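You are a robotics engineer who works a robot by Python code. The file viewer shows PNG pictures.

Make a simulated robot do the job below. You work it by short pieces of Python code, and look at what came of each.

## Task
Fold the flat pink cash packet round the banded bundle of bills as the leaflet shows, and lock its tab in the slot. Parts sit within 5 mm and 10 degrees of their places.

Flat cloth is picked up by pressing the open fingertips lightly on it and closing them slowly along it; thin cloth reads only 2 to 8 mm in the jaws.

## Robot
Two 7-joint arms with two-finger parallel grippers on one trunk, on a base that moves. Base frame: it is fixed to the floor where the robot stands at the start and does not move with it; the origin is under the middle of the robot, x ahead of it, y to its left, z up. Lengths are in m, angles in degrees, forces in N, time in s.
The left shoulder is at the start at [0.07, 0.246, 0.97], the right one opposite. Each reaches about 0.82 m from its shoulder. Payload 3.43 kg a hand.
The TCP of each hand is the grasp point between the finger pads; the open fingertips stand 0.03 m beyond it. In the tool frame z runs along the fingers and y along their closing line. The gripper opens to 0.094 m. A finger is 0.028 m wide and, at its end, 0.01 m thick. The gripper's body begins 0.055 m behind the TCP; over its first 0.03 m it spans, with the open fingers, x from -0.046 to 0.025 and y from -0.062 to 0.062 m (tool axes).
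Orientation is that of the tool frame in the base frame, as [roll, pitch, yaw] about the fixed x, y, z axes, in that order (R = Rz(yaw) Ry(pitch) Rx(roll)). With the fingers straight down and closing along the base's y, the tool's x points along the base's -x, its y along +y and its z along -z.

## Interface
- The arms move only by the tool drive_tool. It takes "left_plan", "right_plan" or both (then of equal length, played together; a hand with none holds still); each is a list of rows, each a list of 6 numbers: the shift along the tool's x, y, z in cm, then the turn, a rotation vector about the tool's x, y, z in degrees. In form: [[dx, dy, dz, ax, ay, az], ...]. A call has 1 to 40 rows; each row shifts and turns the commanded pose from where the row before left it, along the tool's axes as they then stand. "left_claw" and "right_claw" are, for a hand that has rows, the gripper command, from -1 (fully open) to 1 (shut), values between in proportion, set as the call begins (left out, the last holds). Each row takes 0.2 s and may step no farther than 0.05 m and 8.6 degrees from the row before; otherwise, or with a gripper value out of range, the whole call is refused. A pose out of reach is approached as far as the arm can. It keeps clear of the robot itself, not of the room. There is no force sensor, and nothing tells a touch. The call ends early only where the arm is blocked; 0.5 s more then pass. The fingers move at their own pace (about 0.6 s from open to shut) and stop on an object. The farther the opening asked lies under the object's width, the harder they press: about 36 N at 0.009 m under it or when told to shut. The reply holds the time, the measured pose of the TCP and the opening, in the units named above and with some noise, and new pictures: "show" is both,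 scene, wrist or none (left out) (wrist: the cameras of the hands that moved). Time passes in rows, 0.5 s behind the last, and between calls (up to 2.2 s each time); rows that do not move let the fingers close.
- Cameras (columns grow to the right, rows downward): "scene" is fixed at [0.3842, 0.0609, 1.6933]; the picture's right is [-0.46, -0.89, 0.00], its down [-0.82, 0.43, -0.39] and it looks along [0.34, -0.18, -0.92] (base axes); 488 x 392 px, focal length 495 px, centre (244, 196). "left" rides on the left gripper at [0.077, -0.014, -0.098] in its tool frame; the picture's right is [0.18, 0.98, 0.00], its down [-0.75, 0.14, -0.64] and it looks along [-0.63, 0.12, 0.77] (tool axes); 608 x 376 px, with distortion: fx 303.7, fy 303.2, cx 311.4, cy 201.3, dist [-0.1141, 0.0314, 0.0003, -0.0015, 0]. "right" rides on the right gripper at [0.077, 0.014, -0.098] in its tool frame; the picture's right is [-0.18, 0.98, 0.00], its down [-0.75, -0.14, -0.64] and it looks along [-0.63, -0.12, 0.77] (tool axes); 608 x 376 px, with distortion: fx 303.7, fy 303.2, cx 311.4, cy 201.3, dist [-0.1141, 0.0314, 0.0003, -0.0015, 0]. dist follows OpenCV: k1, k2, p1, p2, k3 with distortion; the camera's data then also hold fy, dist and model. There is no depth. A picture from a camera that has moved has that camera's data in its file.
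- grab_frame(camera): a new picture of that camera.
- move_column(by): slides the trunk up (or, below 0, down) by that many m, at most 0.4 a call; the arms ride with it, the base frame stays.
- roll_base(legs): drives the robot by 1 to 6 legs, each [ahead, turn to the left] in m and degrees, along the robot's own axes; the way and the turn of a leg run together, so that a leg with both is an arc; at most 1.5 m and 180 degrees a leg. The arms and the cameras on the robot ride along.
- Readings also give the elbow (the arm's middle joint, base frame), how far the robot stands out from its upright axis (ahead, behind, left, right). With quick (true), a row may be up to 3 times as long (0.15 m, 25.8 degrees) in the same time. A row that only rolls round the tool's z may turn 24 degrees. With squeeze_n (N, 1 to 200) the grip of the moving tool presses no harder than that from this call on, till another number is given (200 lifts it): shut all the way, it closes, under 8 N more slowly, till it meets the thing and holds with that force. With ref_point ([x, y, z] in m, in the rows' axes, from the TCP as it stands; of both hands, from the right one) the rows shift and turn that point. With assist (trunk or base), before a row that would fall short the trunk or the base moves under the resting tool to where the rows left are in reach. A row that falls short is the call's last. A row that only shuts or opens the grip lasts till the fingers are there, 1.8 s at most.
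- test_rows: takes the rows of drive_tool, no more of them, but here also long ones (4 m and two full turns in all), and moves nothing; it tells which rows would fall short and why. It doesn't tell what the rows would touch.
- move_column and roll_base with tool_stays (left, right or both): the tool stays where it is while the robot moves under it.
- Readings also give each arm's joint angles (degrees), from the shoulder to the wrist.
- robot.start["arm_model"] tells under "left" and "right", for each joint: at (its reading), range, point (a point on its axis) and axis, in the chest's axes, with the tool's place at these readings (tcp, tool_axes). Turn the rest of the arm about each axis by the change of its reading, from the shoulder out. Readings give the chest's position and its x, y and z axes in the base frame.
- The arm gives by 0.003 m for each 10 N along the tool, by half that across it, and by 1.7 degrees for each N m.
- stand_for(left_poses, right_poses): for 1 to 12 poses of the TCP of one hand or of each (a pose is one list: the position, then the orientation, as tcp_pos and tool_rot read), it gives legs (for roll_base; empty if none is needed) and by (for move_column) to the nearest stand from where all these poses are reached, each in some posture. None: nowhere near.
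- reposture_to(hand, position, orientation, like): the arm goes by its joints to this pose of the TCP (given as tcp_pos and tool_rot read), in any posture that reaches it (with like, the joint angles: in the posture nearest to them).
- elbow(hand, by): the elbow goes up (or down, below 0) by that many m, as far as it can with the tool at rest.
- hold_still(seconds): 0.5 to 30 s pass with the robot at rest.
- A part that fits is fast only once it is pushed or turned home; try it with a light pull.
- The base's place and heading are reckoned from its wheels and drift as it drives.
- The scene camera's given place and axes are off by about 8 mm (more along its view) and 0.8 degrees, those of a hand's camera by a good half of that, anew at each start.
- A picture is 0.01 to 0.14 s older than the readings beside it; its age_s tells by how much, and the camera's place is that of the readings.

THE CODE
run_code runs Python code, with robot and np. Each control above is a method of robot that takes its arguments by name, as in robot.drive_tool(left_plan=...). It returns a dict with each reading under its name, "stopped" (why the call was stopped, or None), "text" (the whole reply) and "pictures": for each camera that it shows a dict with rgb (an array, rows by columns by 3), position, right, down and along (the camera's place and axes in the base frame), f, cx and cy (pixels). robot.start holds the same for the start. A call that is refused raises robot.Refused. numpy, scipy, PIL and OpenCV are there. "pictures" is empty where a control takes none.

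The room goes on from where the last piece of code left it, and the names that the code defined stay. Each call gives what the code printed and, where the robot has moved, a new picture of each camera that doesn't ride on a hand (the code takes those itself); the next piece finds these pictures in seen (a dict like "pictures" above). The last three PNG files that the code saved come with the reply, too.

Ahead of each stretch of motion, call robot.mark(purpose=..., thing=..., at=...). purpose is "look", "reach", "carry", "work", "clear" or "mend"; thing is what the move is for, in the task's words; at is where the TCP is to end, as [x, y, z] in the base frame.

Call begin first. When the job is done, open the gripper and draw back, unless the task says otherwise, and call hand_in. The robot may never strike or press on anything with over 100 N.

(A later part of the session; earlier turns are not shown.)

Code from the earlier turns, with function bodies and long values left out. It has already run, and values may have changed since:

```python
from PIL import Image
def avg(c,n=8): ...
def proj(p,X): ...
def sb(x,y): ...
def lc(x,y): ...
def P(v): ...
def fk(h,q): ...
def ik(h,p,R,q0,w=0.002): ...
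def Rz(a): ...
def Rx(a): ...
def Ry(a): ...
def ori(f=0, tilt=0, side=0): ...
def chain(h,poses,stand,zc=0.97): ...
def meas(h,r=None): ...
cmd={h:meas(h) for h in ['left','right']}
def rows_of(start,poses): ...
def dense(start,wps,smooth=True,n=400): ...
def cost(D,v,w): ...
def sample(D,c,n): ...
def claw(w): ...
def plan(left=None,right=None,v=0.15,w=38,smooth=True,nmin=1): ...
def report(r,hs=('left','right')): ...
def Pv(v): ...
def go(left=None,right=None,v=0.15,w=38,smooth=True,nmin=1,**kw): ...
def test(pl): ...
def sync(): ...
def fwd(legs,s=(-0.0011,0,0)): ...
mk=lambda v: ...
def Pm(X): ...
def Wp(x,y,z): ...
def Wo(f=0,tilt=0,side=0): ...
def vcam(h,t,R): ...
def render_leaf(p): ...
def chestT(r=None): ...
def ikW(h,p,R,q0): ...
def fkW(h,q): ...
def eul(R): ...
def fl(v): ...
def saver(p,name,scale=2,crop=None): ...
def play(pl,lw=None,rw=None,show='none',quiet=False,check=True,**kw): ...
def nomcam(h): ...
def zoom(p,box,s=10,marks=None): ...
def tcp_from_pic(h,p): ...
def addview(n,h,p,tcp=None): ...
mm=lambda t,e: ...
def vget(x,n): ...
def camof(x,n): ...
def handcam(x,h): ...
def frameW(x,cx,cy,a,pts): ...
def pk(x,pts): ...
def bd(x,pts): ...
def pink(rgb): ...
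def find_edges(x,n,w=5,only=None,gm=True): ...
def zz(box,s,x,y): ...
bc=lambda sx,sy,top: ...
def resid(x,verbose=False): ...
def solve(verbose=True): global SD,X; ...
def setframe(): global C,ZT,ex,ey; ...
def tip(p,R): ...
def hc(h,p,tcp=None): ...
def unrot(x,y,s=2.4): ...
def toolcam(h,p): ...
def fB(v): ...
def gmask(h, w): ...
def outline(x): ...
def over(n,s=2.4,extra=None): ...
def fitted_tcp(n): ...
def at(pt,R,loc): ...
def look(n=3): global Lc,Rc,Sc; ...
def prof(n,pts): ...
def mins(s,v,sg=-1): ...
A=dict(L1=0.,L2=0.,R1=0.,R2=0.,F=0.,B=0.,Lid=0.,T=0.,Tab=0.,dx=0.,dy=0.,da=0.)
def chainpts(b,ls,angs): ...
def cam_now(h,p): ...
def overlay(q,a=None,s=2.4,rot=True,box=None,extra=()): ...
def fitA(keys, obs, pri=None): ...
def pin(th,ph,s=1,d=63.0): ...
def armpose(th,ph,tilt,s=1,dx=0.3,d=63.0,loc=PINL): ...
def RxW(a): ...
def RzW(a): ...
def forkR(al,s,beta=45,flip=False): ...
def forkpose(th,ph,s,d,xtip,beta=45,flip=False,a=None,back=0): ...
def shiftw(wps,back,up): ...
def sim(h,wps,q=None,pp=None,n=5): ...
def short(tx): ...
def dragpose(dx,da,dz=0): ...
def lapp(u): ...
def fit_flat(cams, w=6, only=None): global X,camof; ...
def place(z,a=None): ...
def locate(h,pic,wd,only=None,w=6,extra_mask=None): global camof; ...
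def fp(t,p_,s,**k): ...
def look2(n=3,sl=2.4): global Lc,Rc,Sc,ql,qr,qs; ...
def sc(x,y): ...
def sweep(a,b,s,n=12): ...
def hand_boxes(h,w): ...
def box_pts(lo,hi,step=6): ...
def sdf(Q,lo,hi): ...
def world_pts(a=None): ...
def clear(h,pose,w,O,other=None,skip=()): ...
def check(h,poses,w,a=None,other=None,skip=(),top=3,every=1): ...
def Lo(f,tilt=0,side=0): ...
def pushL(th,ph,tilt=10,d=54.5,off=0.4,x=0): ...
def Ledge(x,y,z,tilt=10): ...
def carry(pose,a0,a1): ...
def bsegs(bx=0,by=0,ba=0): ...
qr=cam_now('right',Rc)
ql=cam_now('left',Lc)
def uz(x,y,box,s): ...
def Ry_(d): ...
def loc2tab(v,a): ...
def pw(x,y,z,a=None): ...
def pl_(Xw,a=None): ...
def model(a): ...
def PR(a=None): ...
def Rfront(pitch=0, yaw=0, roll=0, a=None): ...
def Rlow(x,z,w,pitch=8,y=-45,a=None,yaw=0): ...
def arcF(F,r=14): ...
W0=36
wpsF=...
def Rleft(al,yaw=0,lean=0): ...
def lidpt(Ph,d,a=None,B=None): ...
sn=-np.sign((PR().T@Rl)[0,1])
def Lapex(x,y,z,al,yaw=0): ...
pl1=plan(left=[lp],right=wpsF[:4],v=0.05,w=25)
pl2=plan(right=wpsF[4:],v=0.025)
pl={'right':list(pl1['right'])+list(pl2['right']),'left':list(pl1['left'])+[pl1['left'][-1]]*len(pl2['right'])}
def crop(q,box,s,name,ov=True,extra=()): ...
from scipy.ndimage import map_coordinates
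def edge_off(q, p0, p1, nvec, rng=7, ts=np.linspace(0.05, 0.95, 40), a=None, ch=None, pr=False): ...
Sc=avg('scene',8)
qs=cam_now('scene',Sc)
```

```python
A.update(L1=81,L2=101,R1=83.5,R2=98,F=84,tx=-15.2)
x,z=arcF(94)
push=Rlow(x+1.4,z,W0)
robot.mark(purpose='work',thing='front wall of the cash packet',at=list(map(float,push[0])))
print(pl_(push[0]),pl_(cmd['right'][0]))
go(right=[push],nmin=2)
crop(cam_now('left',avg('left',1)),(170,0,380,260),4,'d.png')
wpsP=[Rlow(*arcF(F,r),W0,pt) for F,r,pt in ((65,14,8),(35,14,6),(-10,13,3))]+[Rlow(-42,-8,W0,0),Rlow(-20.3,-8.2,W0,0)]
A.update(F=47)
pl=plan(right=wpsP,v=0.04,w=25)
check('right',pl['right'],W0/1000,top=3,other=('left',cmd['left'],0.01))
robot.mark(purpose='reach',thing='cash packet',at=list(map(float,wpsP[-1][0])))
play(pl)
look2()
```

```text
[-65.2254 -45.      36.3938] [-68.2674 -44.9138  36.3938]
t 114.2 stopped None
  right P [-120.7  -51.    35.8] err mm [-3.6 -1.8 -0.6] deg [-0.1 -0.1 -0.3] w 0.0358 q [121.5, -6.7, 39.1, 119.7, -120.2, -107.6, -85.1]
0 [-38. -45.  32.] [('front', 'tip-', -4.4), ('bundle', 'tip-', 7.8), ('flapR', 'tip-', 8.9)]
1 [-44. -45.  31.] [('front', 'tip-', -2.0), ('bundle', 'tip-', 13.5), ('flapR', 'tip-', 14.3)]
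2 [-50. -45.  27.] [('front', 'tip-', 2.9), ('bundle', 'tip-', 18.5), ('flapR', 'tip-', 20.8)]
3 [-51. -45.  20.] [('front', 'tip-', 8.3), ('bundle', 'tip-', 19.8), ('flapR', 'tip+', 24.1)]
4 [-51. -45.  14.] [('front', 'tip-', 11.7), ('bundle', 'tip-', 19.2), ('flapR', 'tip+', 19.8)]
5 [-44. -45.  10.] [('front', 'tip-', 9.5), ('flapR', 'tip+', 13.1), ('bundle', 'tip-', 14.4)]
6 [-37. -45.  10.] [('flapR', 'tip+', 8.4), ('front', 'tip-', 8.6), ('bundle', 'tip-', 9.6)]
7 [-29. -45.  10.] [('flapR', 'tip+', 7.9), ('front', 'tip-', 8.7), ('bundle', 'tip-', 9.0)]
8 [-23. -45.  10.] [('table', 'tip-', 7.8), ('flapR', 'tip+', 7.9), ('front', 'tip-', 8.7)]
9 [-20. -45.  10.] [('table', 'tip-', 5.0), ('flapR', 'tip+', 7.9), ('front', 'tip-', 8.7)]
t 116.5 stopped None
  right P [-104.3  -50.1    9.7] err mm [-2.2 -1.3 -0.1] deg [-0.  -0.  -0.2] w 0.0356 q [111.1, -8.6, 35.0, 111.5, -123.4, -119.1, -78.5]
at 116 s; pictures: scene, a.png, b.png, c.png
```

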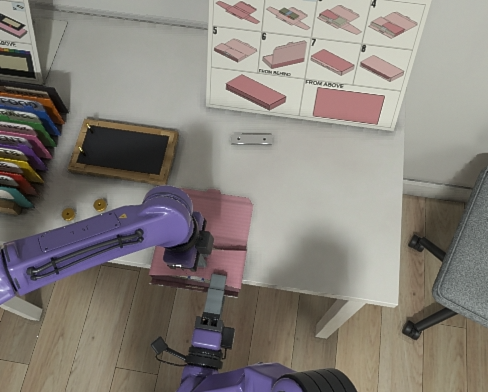

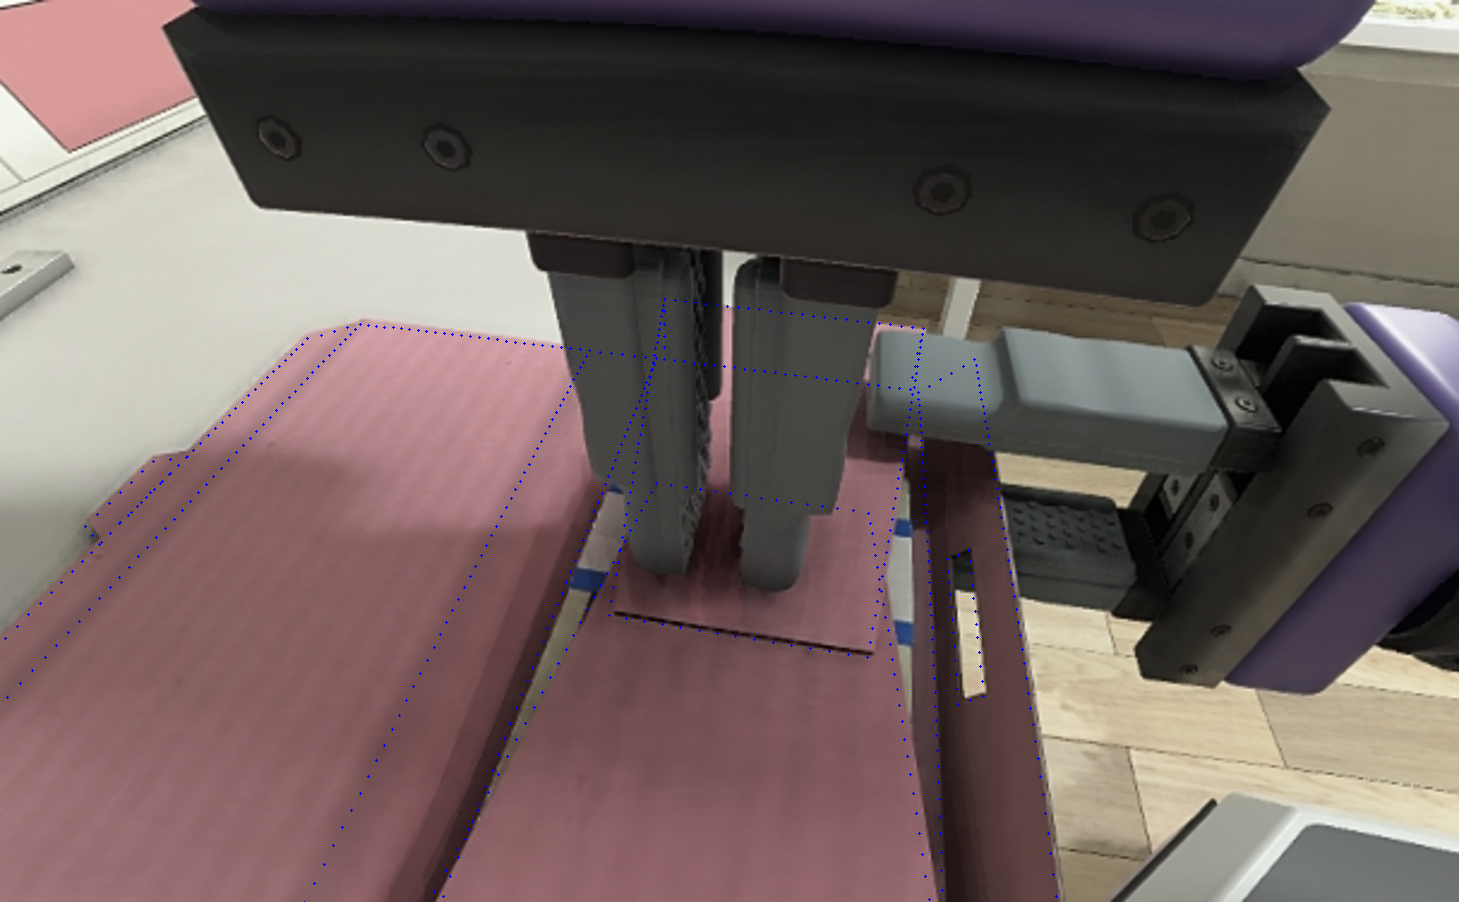

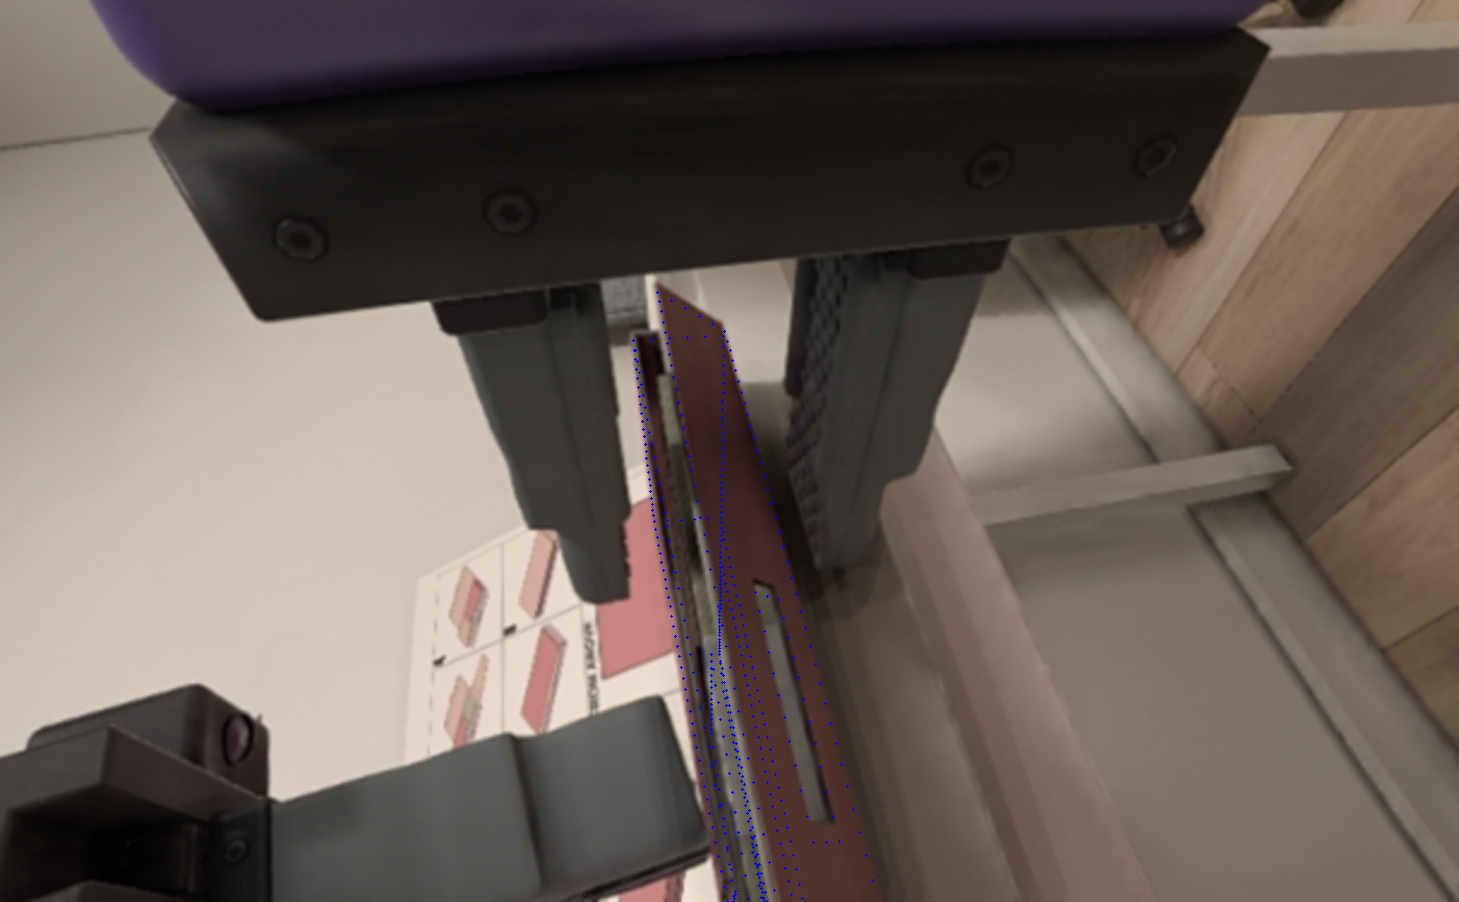

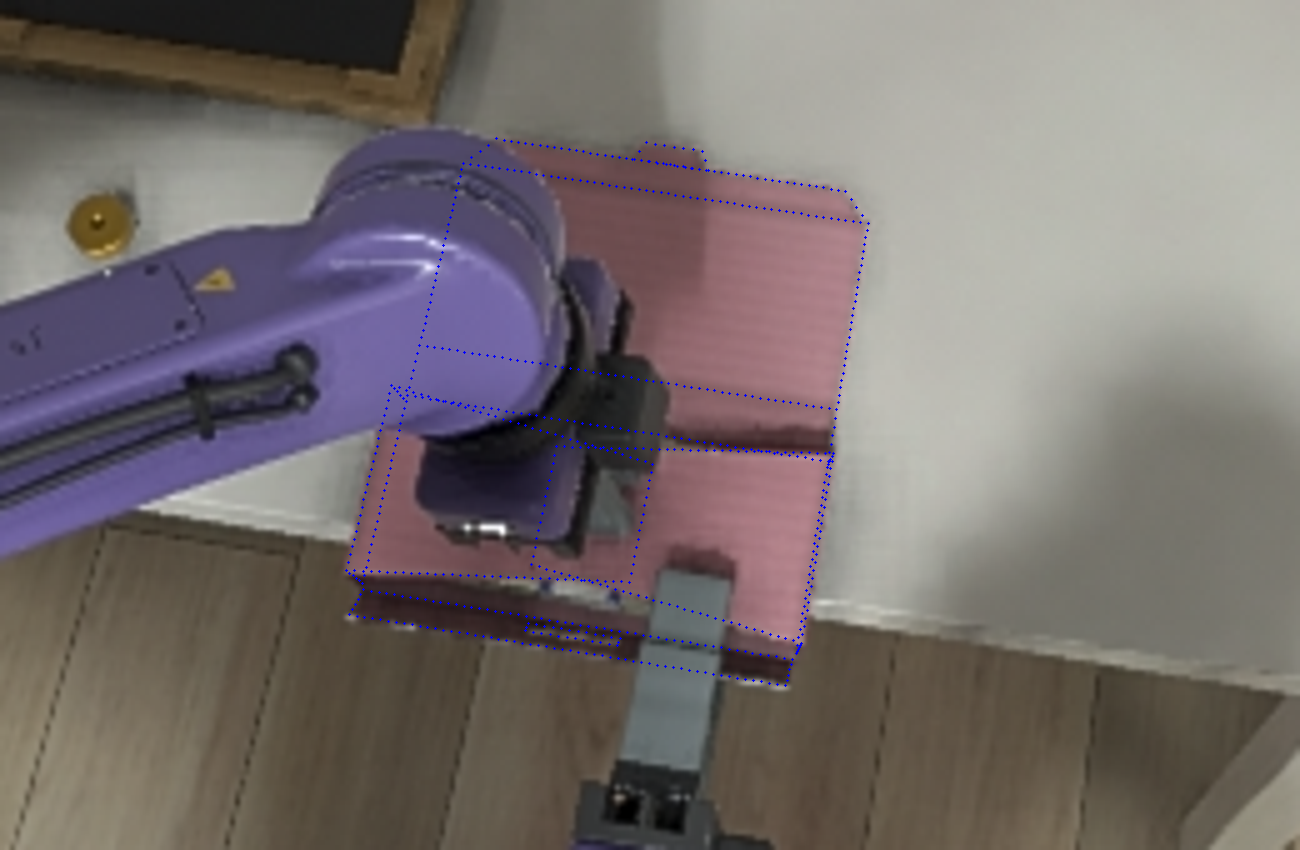

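```python
A.update(F=46)
g=Rlow(-18.8,-8.2,W0,0)
robot.mark(purpose='reach',thing='cash packet',at=list(map(float,g[0])))
play({'right':[g]*4},rw=0.0,squeeze_n=15)
look2()
print(fit_flat([('scene',qs,0)],only=[6,7,8,9,10,11,12,13,14,15]))
```

```text
t 117.6 stopped None
  right P [-102.7  -50.    10.8] err mm [-2.1 -1.2  1. ] deg [-0.2 -0.3 -0.1] w 0.0201 q [111.3, -8.7, 34.8, 111.3, -123.6, -118.7, -78.6]
[('scene', 63)] [-53.12  -2.27   1.56] med 0.06
[-53.1235  -2.2732   1.5616]
at 118 s; pictures: scene, a.png, b.png, c.png
```

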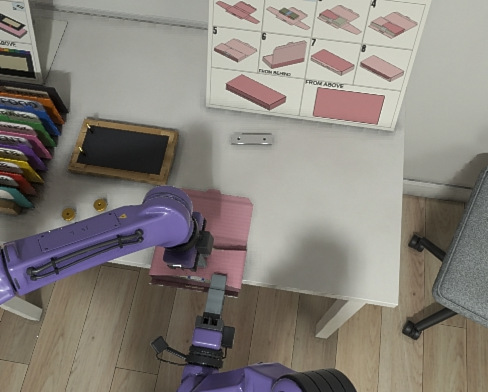

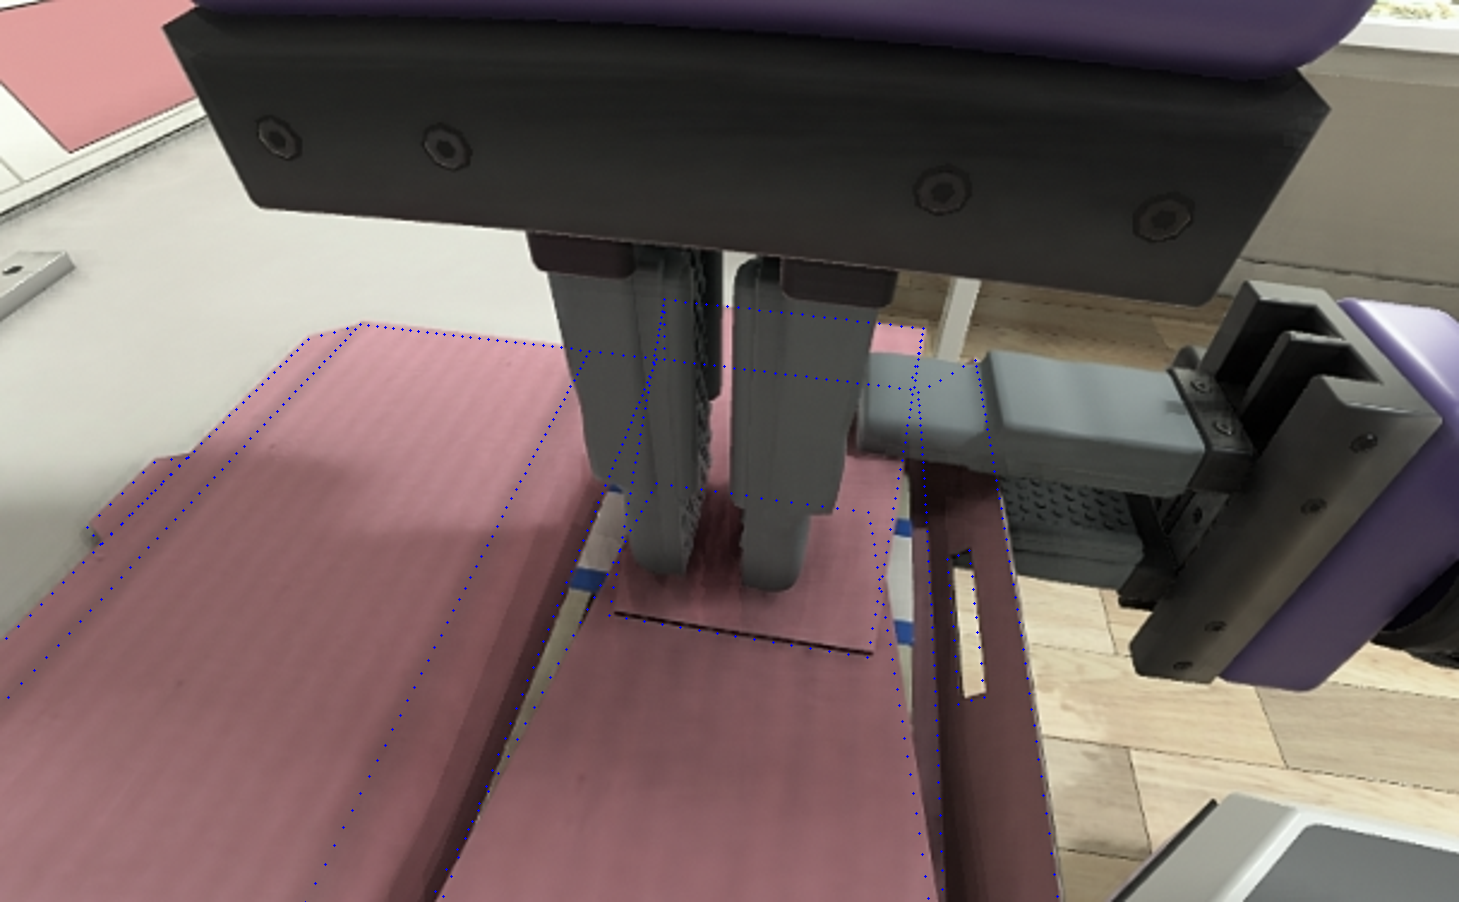

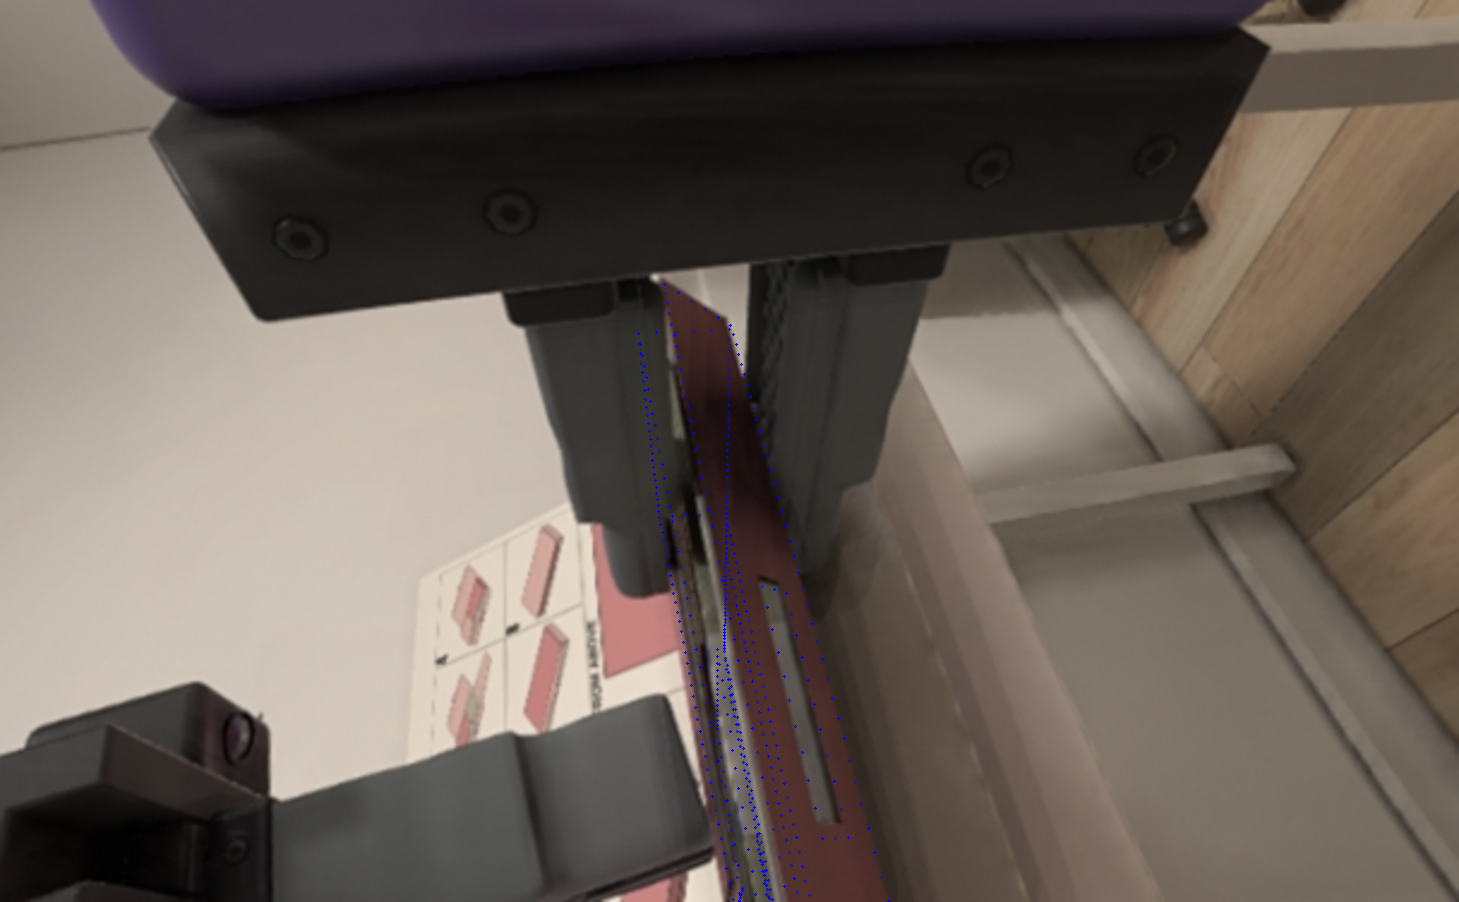

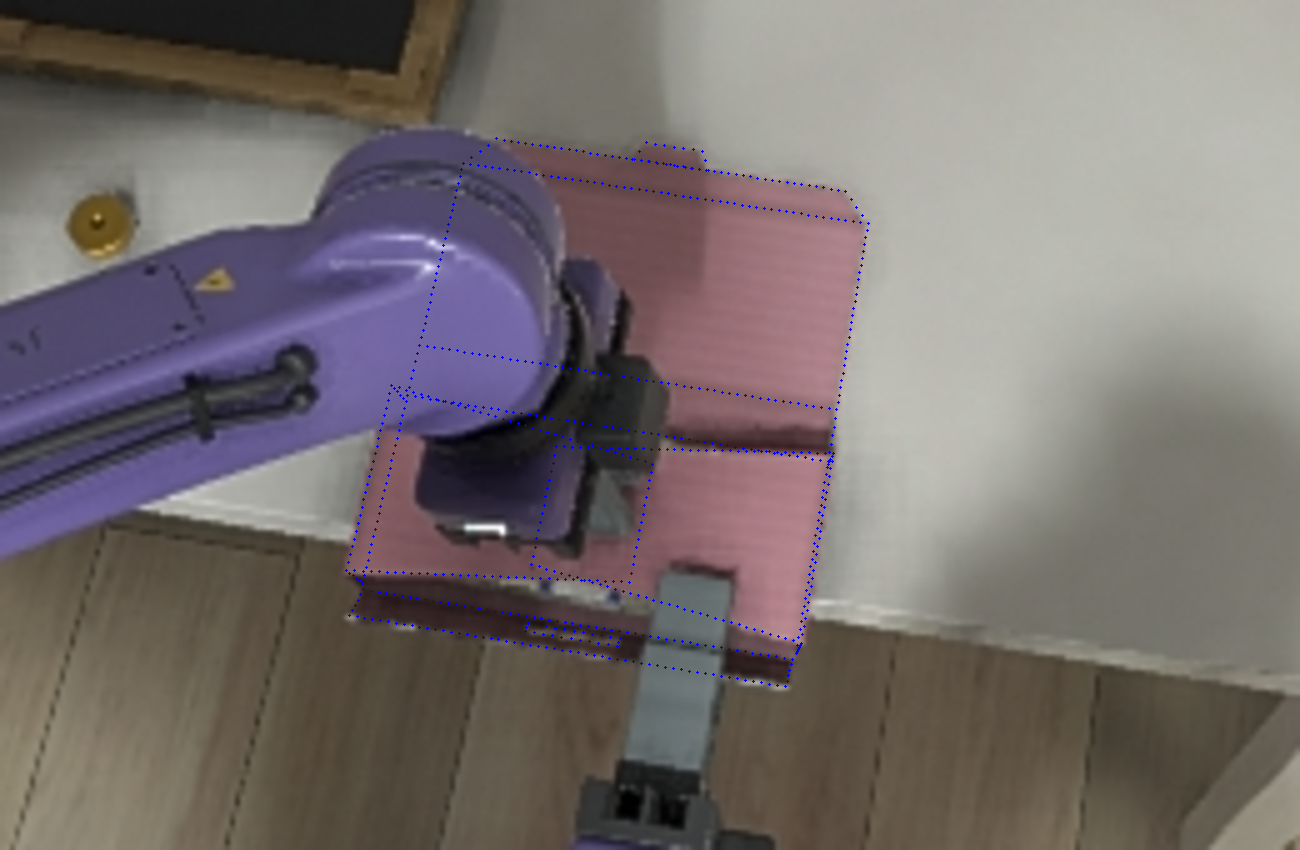

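```python
TA=20
g0=cmd['right']
def Rtilt(t,dz=1.3):
    a0=dict(A,ta=0);a1=dict(A,ta=t);p,R=g0
    return pw(*pl_(p,a0),a1)+[0,0,dz/1000],PR(a1)@PR(a0).T@R
lw_=[Ledge(8,13,40),Lapex(55,62,72,26,4),Lapex(96,100,55,42,8),Lapex(102,99,26,44,8)]
pll=plan(left=lw_,v=0.10,w=25)['left'];n=len(pll);print(n)
ts=[TA*(lambda u:u*u*(3-2*u))(np.clip((i-1)/(n-2),0,1)) for i in range(n)]
plr=[Rtilt(t,1.0+0.5*t/TA) for t in ts]
for i in range(n): check('left',[pll[i]],0.0,dict(A,ta=ts[i]),top=3,other=('right',plr[i],0.02))
check('right',[plr[-1]],0.02,dict(A,ta=TA),top=5)
print(robot.test_rows(left_plan=rows_of(cmd['left'],pll),right_plan=rows_of(cmd['right'],plr))['text'])
```

```text
14
0 [ 6. -4. 25.] [('flapR', 'tip+', 4.4), ('flapL', 'tip-', 6.4), ('bundle', 'tip+', 7.7)]
0 [ 7. -2. 39.] [('flapR', 'tip+', 18.3), ('flapL', 'tip-', 20.2), ('bundle', 'tip-', 21.5)]
0 [15.  8. 51.] [('flapR', 'tip+', 29.3), ('flapL', 'tip+', 30.7), ('bundle', 'tip+', 32.3)]
0 [24. 21. 56.] [('flapL', 'tip+', 34.4), ('bundle', 'tip+', 36.5), ('flapR', 'tip-', 36.6)]
0 [34. 36. 60.] [('flapL', 'tip-', 35.7), ('bundle', 'tip-', 38.3), ('flapR', 'tip-', 43.3)]
0 [44. 50. 63.] [('flapL', 'tip-', 35.6), ('bundle', 'tip-', 38.9), ('wallL', 'tip-', 42.8)]
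0 [55. 65. 65.] [('flapL', 'tip-', 36.0), ('wallL', 'tip-', 37.0), ('bundle', 'tip-', 40.7)]
0 [66. 78. 66.] [('wallL', 'tip-', 39.0), ('flapL', 'tip-', 39.0), ('lid', 'tip+', 42.9)]
0 [79. 90. 64.] [('lid', 'tip+', 37.1), ('back', 'tip-', 43.4), ('wallL', 'tip-', 46.5)]
0 [ 91. 102.  59.] [('lid', 'tip+', 31.7), ('tuck', 'tip+', 44.0), ('back', 'tip-', 45.4)]
0 [101. 110.  50.] [('lid', 'tip+', 24.5), ('tuck', 'tip+', 31.1), ('table', 'tip-', 41.3)]
0 [107. 112.  36.] [('lid', 'tip-', 16.7), ('tuck', 'tip+', 25.1), ('table', 'tip+', 26.6)]
0 [109. 111.  23.] [('table', 'tip+', 13.0), ('lid', 'tip-', 17.1), ('nuts', 'cam', 24.8)]
0 [110. 110.  16.] [('table', 'tip+', 6.5), ('nuts', 'cam', 17.5), ('lid', 'tip-', 21.0)]
0 [-22. -45.   9.] [('front', 'tip-', -0.7), ('bundle', 'tip-', -0.4), ('table', 'tip-', -0.1), ('flapR', 'tip+', 1.3), ('flapL', 'tip+', 13.7)]
every row is in reach
at 118 s; pictures: scene
```

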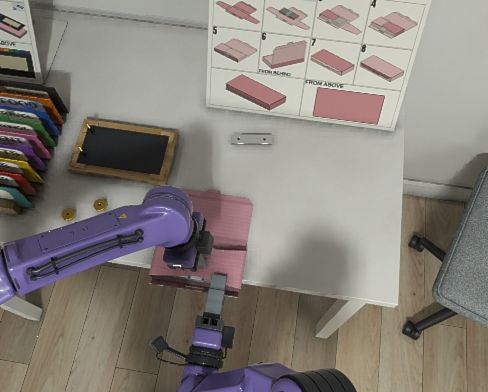

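```python
plr=[Rtilt(t,1.0) for t in ts]
robot.mark(purpose='reach',thing='lid of the cash packet',at=list(map(float,pll[-1][0])))
play({'left':pll,'right':plr},lw=0.0)
A.update(ta=TA)
look2()
```

```text
t 120.8 stopped None
  left P [ 50.3 130.5  37.9] err mm [-0.5 -0.7  0.1] deg [ 0.4 -0.2 -0.2] w 0.0001 q [89.7, 37.2, 81.9, 58.8, -24.4, -73.8, -50.1]
  right P [-104.1  -50.2   -1.5] err mm [-2.1 -1.4 -0.2] deg [ 0.  -0.3  0.1] w 0.0198 q [94.8, -7.7, 32.0, 98.4, -122.6, -150.5, -61.6]
at 121 s; pictures: scene, a.png, b.png, c.png
```

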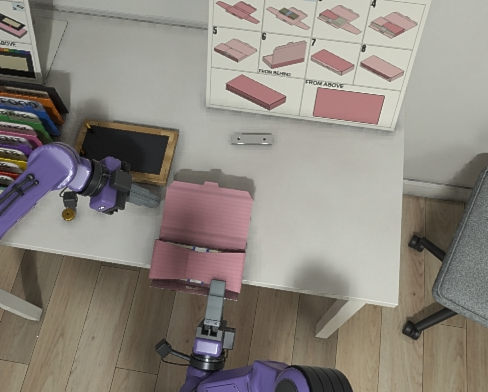

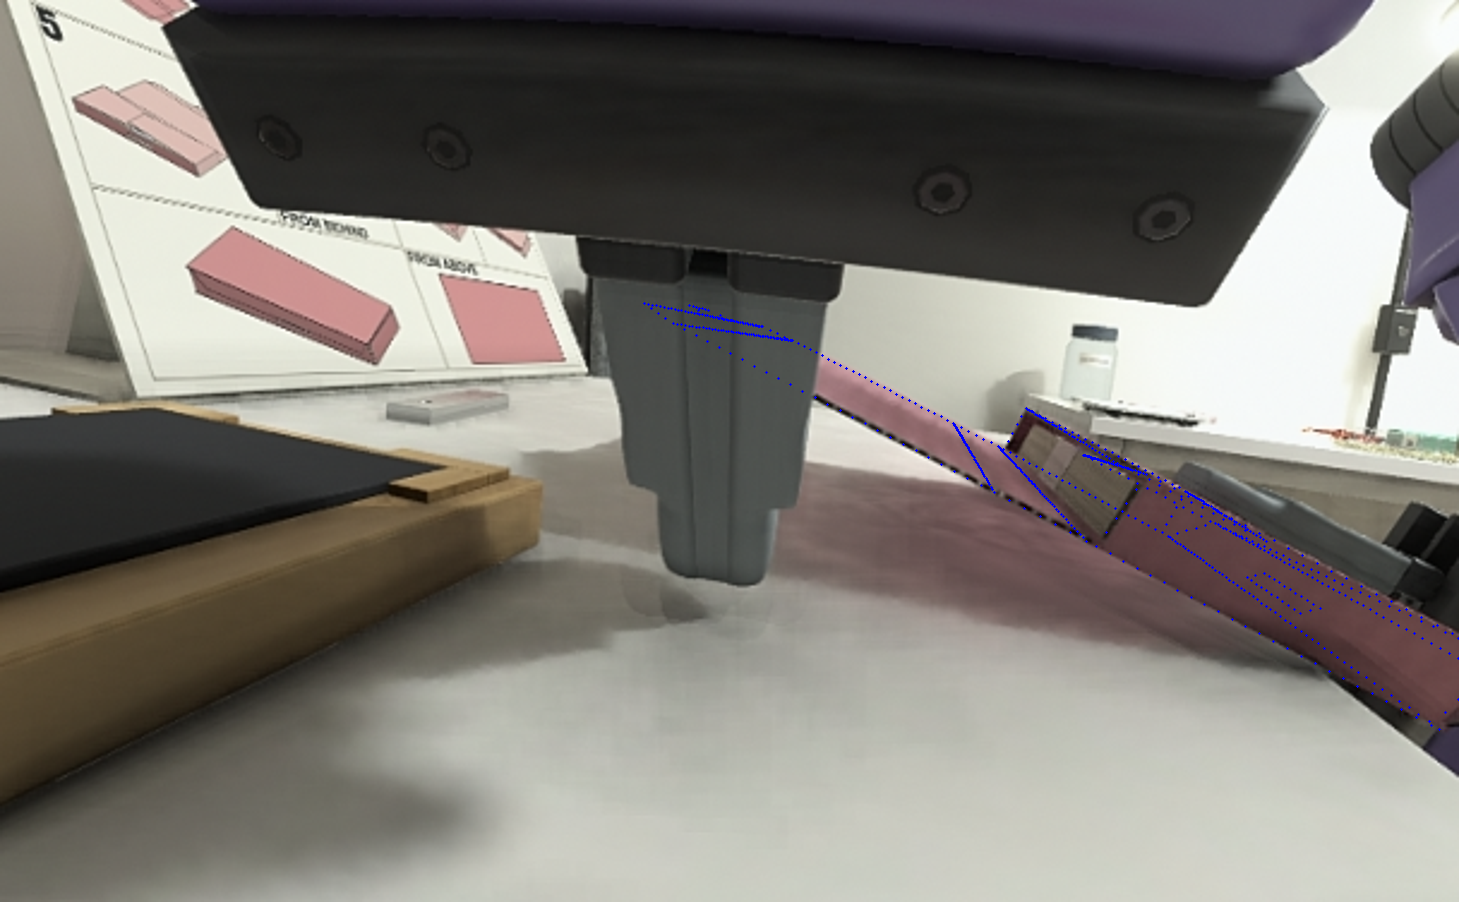

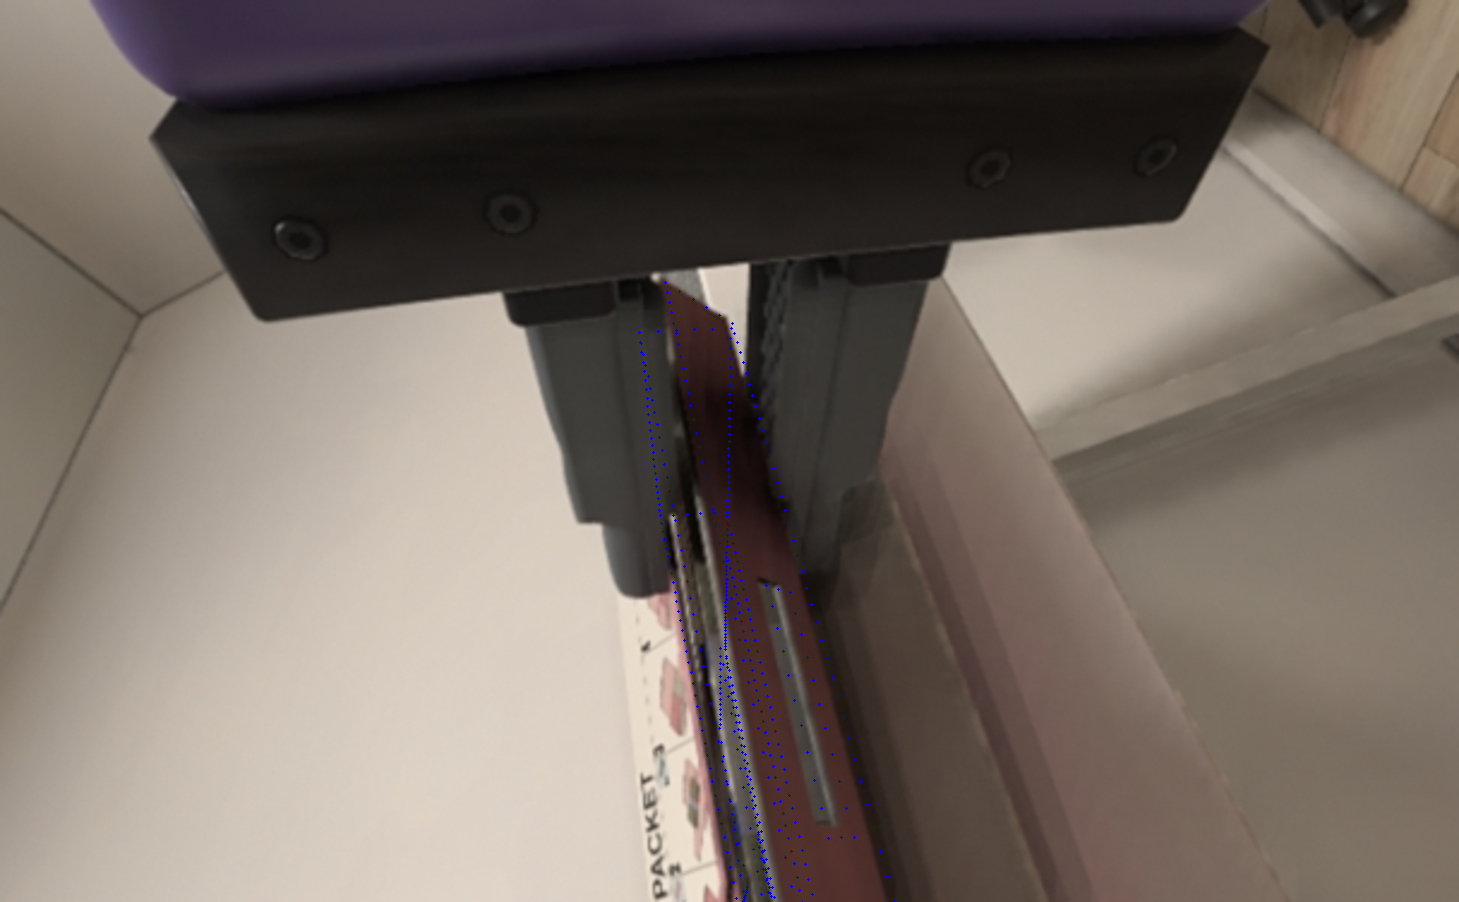

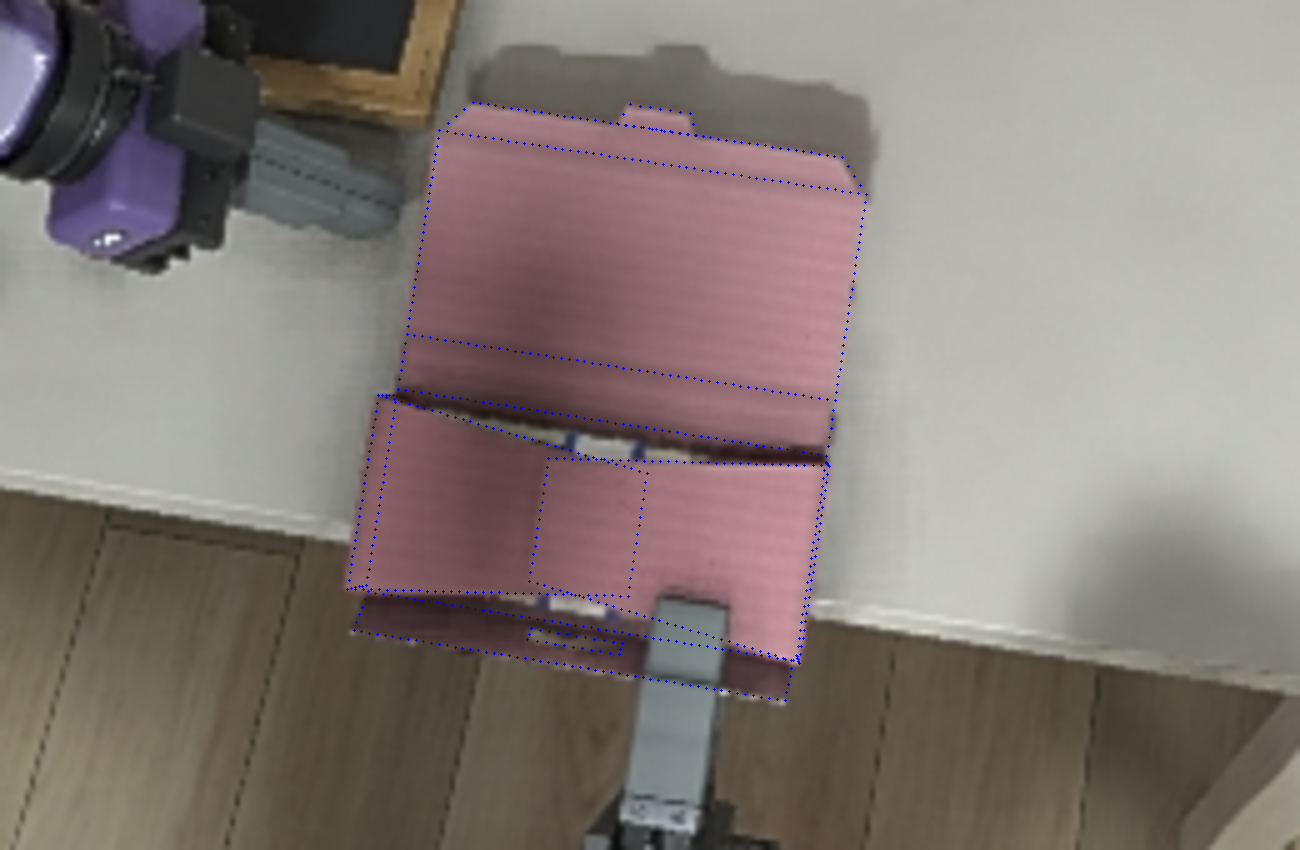

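```python
A0=dict(A,ta=0)
def Lsweep(Ph,al,yaw,dl,d,B=None,a=None):
    a=a or A0;x,z=lidpt(Ph,d,B=B);x+=0.4*np.sin(np.radians(Ph));z-=0.4*np.cos(np.radians(Ph));R=Rleft(al,yaw);s,c=np.sin(np.radians(al)),np.cos(np.radians(al))
    if Ph<90: loc=(-14,sn*9.7,30-dl/s);y=85.4
    else: u=min(28,dl/c);loc=(-14+u,sn*9.7,30);y=85.4-dl+u*c
    return at(pw(x,y,z,a),R,loc)
SW=[(32,44,8,14,50),(54,44,8,15,57),(76,43,6,16,66),(105,36,3,23,45),(125,26,0,33,45),(143,14,0,42,45),(159,4,0,47,45)]
ps=[Lsweep(*s) for s in SW]
for s,p in zip(SW,ps):
    print(s,pl_(p[0]+p[1]@np.array([-14,sn*9.7,30])/1000,A0).round(1),end=' ');check('left',[p],0.0,dict(A0,B=s[0]/2,Lid=s[0]/2),top=3,other=('right',g0,0.02))
lin=Lapex(102,71,25,44,8)
check('left',[lin],0.0,top=4)
q,e=sim('left',[lin]+ps);print(q.round(),e)
```

```text
(32, 44, 8, 14, 50) [105.4  71.5  18.1] 0 [109.  83. -36.] [('table', 'tip+', -1.3), ('lid', 'tip-', 0.6), ('nuts', 'cam', 9.7)]
(54, 44, 8, 15, 57) [95.2 70.5 40.7] 0 [107.  82. -11.] [('lid', 'tip-', 0.4), ('tuck', 'fin+', 14.7), ('table', 'tip+', 21.2)]
(76, 43, 6, 16, 66) [75.1 69.5 60.6] 0 [95. 81. 14.] [('lid', 'tip-', 0.6), ('tuck', 'fin-', 9.9), ('back', 'tip-', 32.2)]
(105, 36, 3, 23, 45) [43.1 62.4 77.7] 0 [72. 74. 42.] [('lid', 'tip-', 0.6), ('tuck', 'fin-', 4.4), ('flapL', 'tip-', 42.9)]
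(125, 26, 0, 33, 45) [24.5 52.4 69.1] 0 [53. 65. 42.] [('lid', 'tip-', 0.5), ('tuck', 'fin-', 15.8), ('back', 'tip+', 37.6)]
(143, 14, 0, 42, 45) [11.2 43.4 55.3] 0 [36. 57. 36.] [('lid', 'tip-', 0.8), ('tuck', 'fin-', 24.4), ('flapL', 'tip+', 30.3)]
(159, 4, 0, 47, 45) [ 2.1 38.4 40.3] 0 [24. 52. 28.] [('lid', 'tip-', 0.5), ('flapL', 'tip+', 20.3), ('bundle', 'tip+', 23.5)]
0 [108.  82. -29.] [('lid', 'tip-', 1.7), ('table', 'tip+', 5.5), ('tuck', 'fin+', 15.4), ('nuts', 'cam', 16.5)]
[[ 90.  34.  82.  59. -25. -71. -49.]
 [ 89.  34.  82.  57. -25. -72. -50.]
 [ 92.  36.  81.  62. -26. -71. -47.]
 [ 95.  39.  81.  68. -26. -73. -43.]
 [101.  40.  77.  76. -29. -76. -35.]
 [105.  36.  73.  78. -33. -81. -29.]
 [110.  30.  68.  79. -36. -86. -19.]
 [112.  23.  64.  78. -37. -90. -13.]] 7.462611973197099e-05
at 121 s; pictures: none, as the robot has not moved
```

```python
p_in=plan(left=[lin],v=0.06)['left']
keep=cmd['left'];cmd['left']=lin
p_up=plan(left=[Lapex(101,71,30,44,8),ps[1],ps[2]],v=0.035)['left'];cmd['left']=keep
n=len(p_up);print(len(p_in),n)
ss=lambda u:(lambda u:u*u*(3-2*u))(float(np.clip(u,0,1)))
plr=[Rtilt(TA,1.0)]*len(p_in)+[Rtilt(TA*(1-ss((i+1)/(n-1))),1.0) for i in range(n)]
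robot.mark(purpose='work',thing='back wall and lid of the cash packet',at=list(map(float,ps[2][0])))
play({'left':list(p_in)+list(p_up),'right':plr},rw=0.0,squeeze_n=28)
A.update(ta=0.0,B=38,Lid=38)
look2()
```

```text
4 9
t 123.7 stopped None
  left P [ 26.6 100.3  73.1] err mm [ 0.7 -0.4  0.1] deg [ 0.5 -0.4  0.2] w 0.0001 q [95.9, 39.4, 79.2, 68.8, -26.0, -72.0, -43.5]
  right P [-101.5  -48.9   11.2] err mm [-0.9 -0.2  0.4] deg [-0.2 -0.5 -0.2] w 0.0198 q [111.7, -9.4, 34.5, 111.2, -123.2, -118.7, -78.0]
at 124 s; pictures: scene, a.png, b.png, c.png
```

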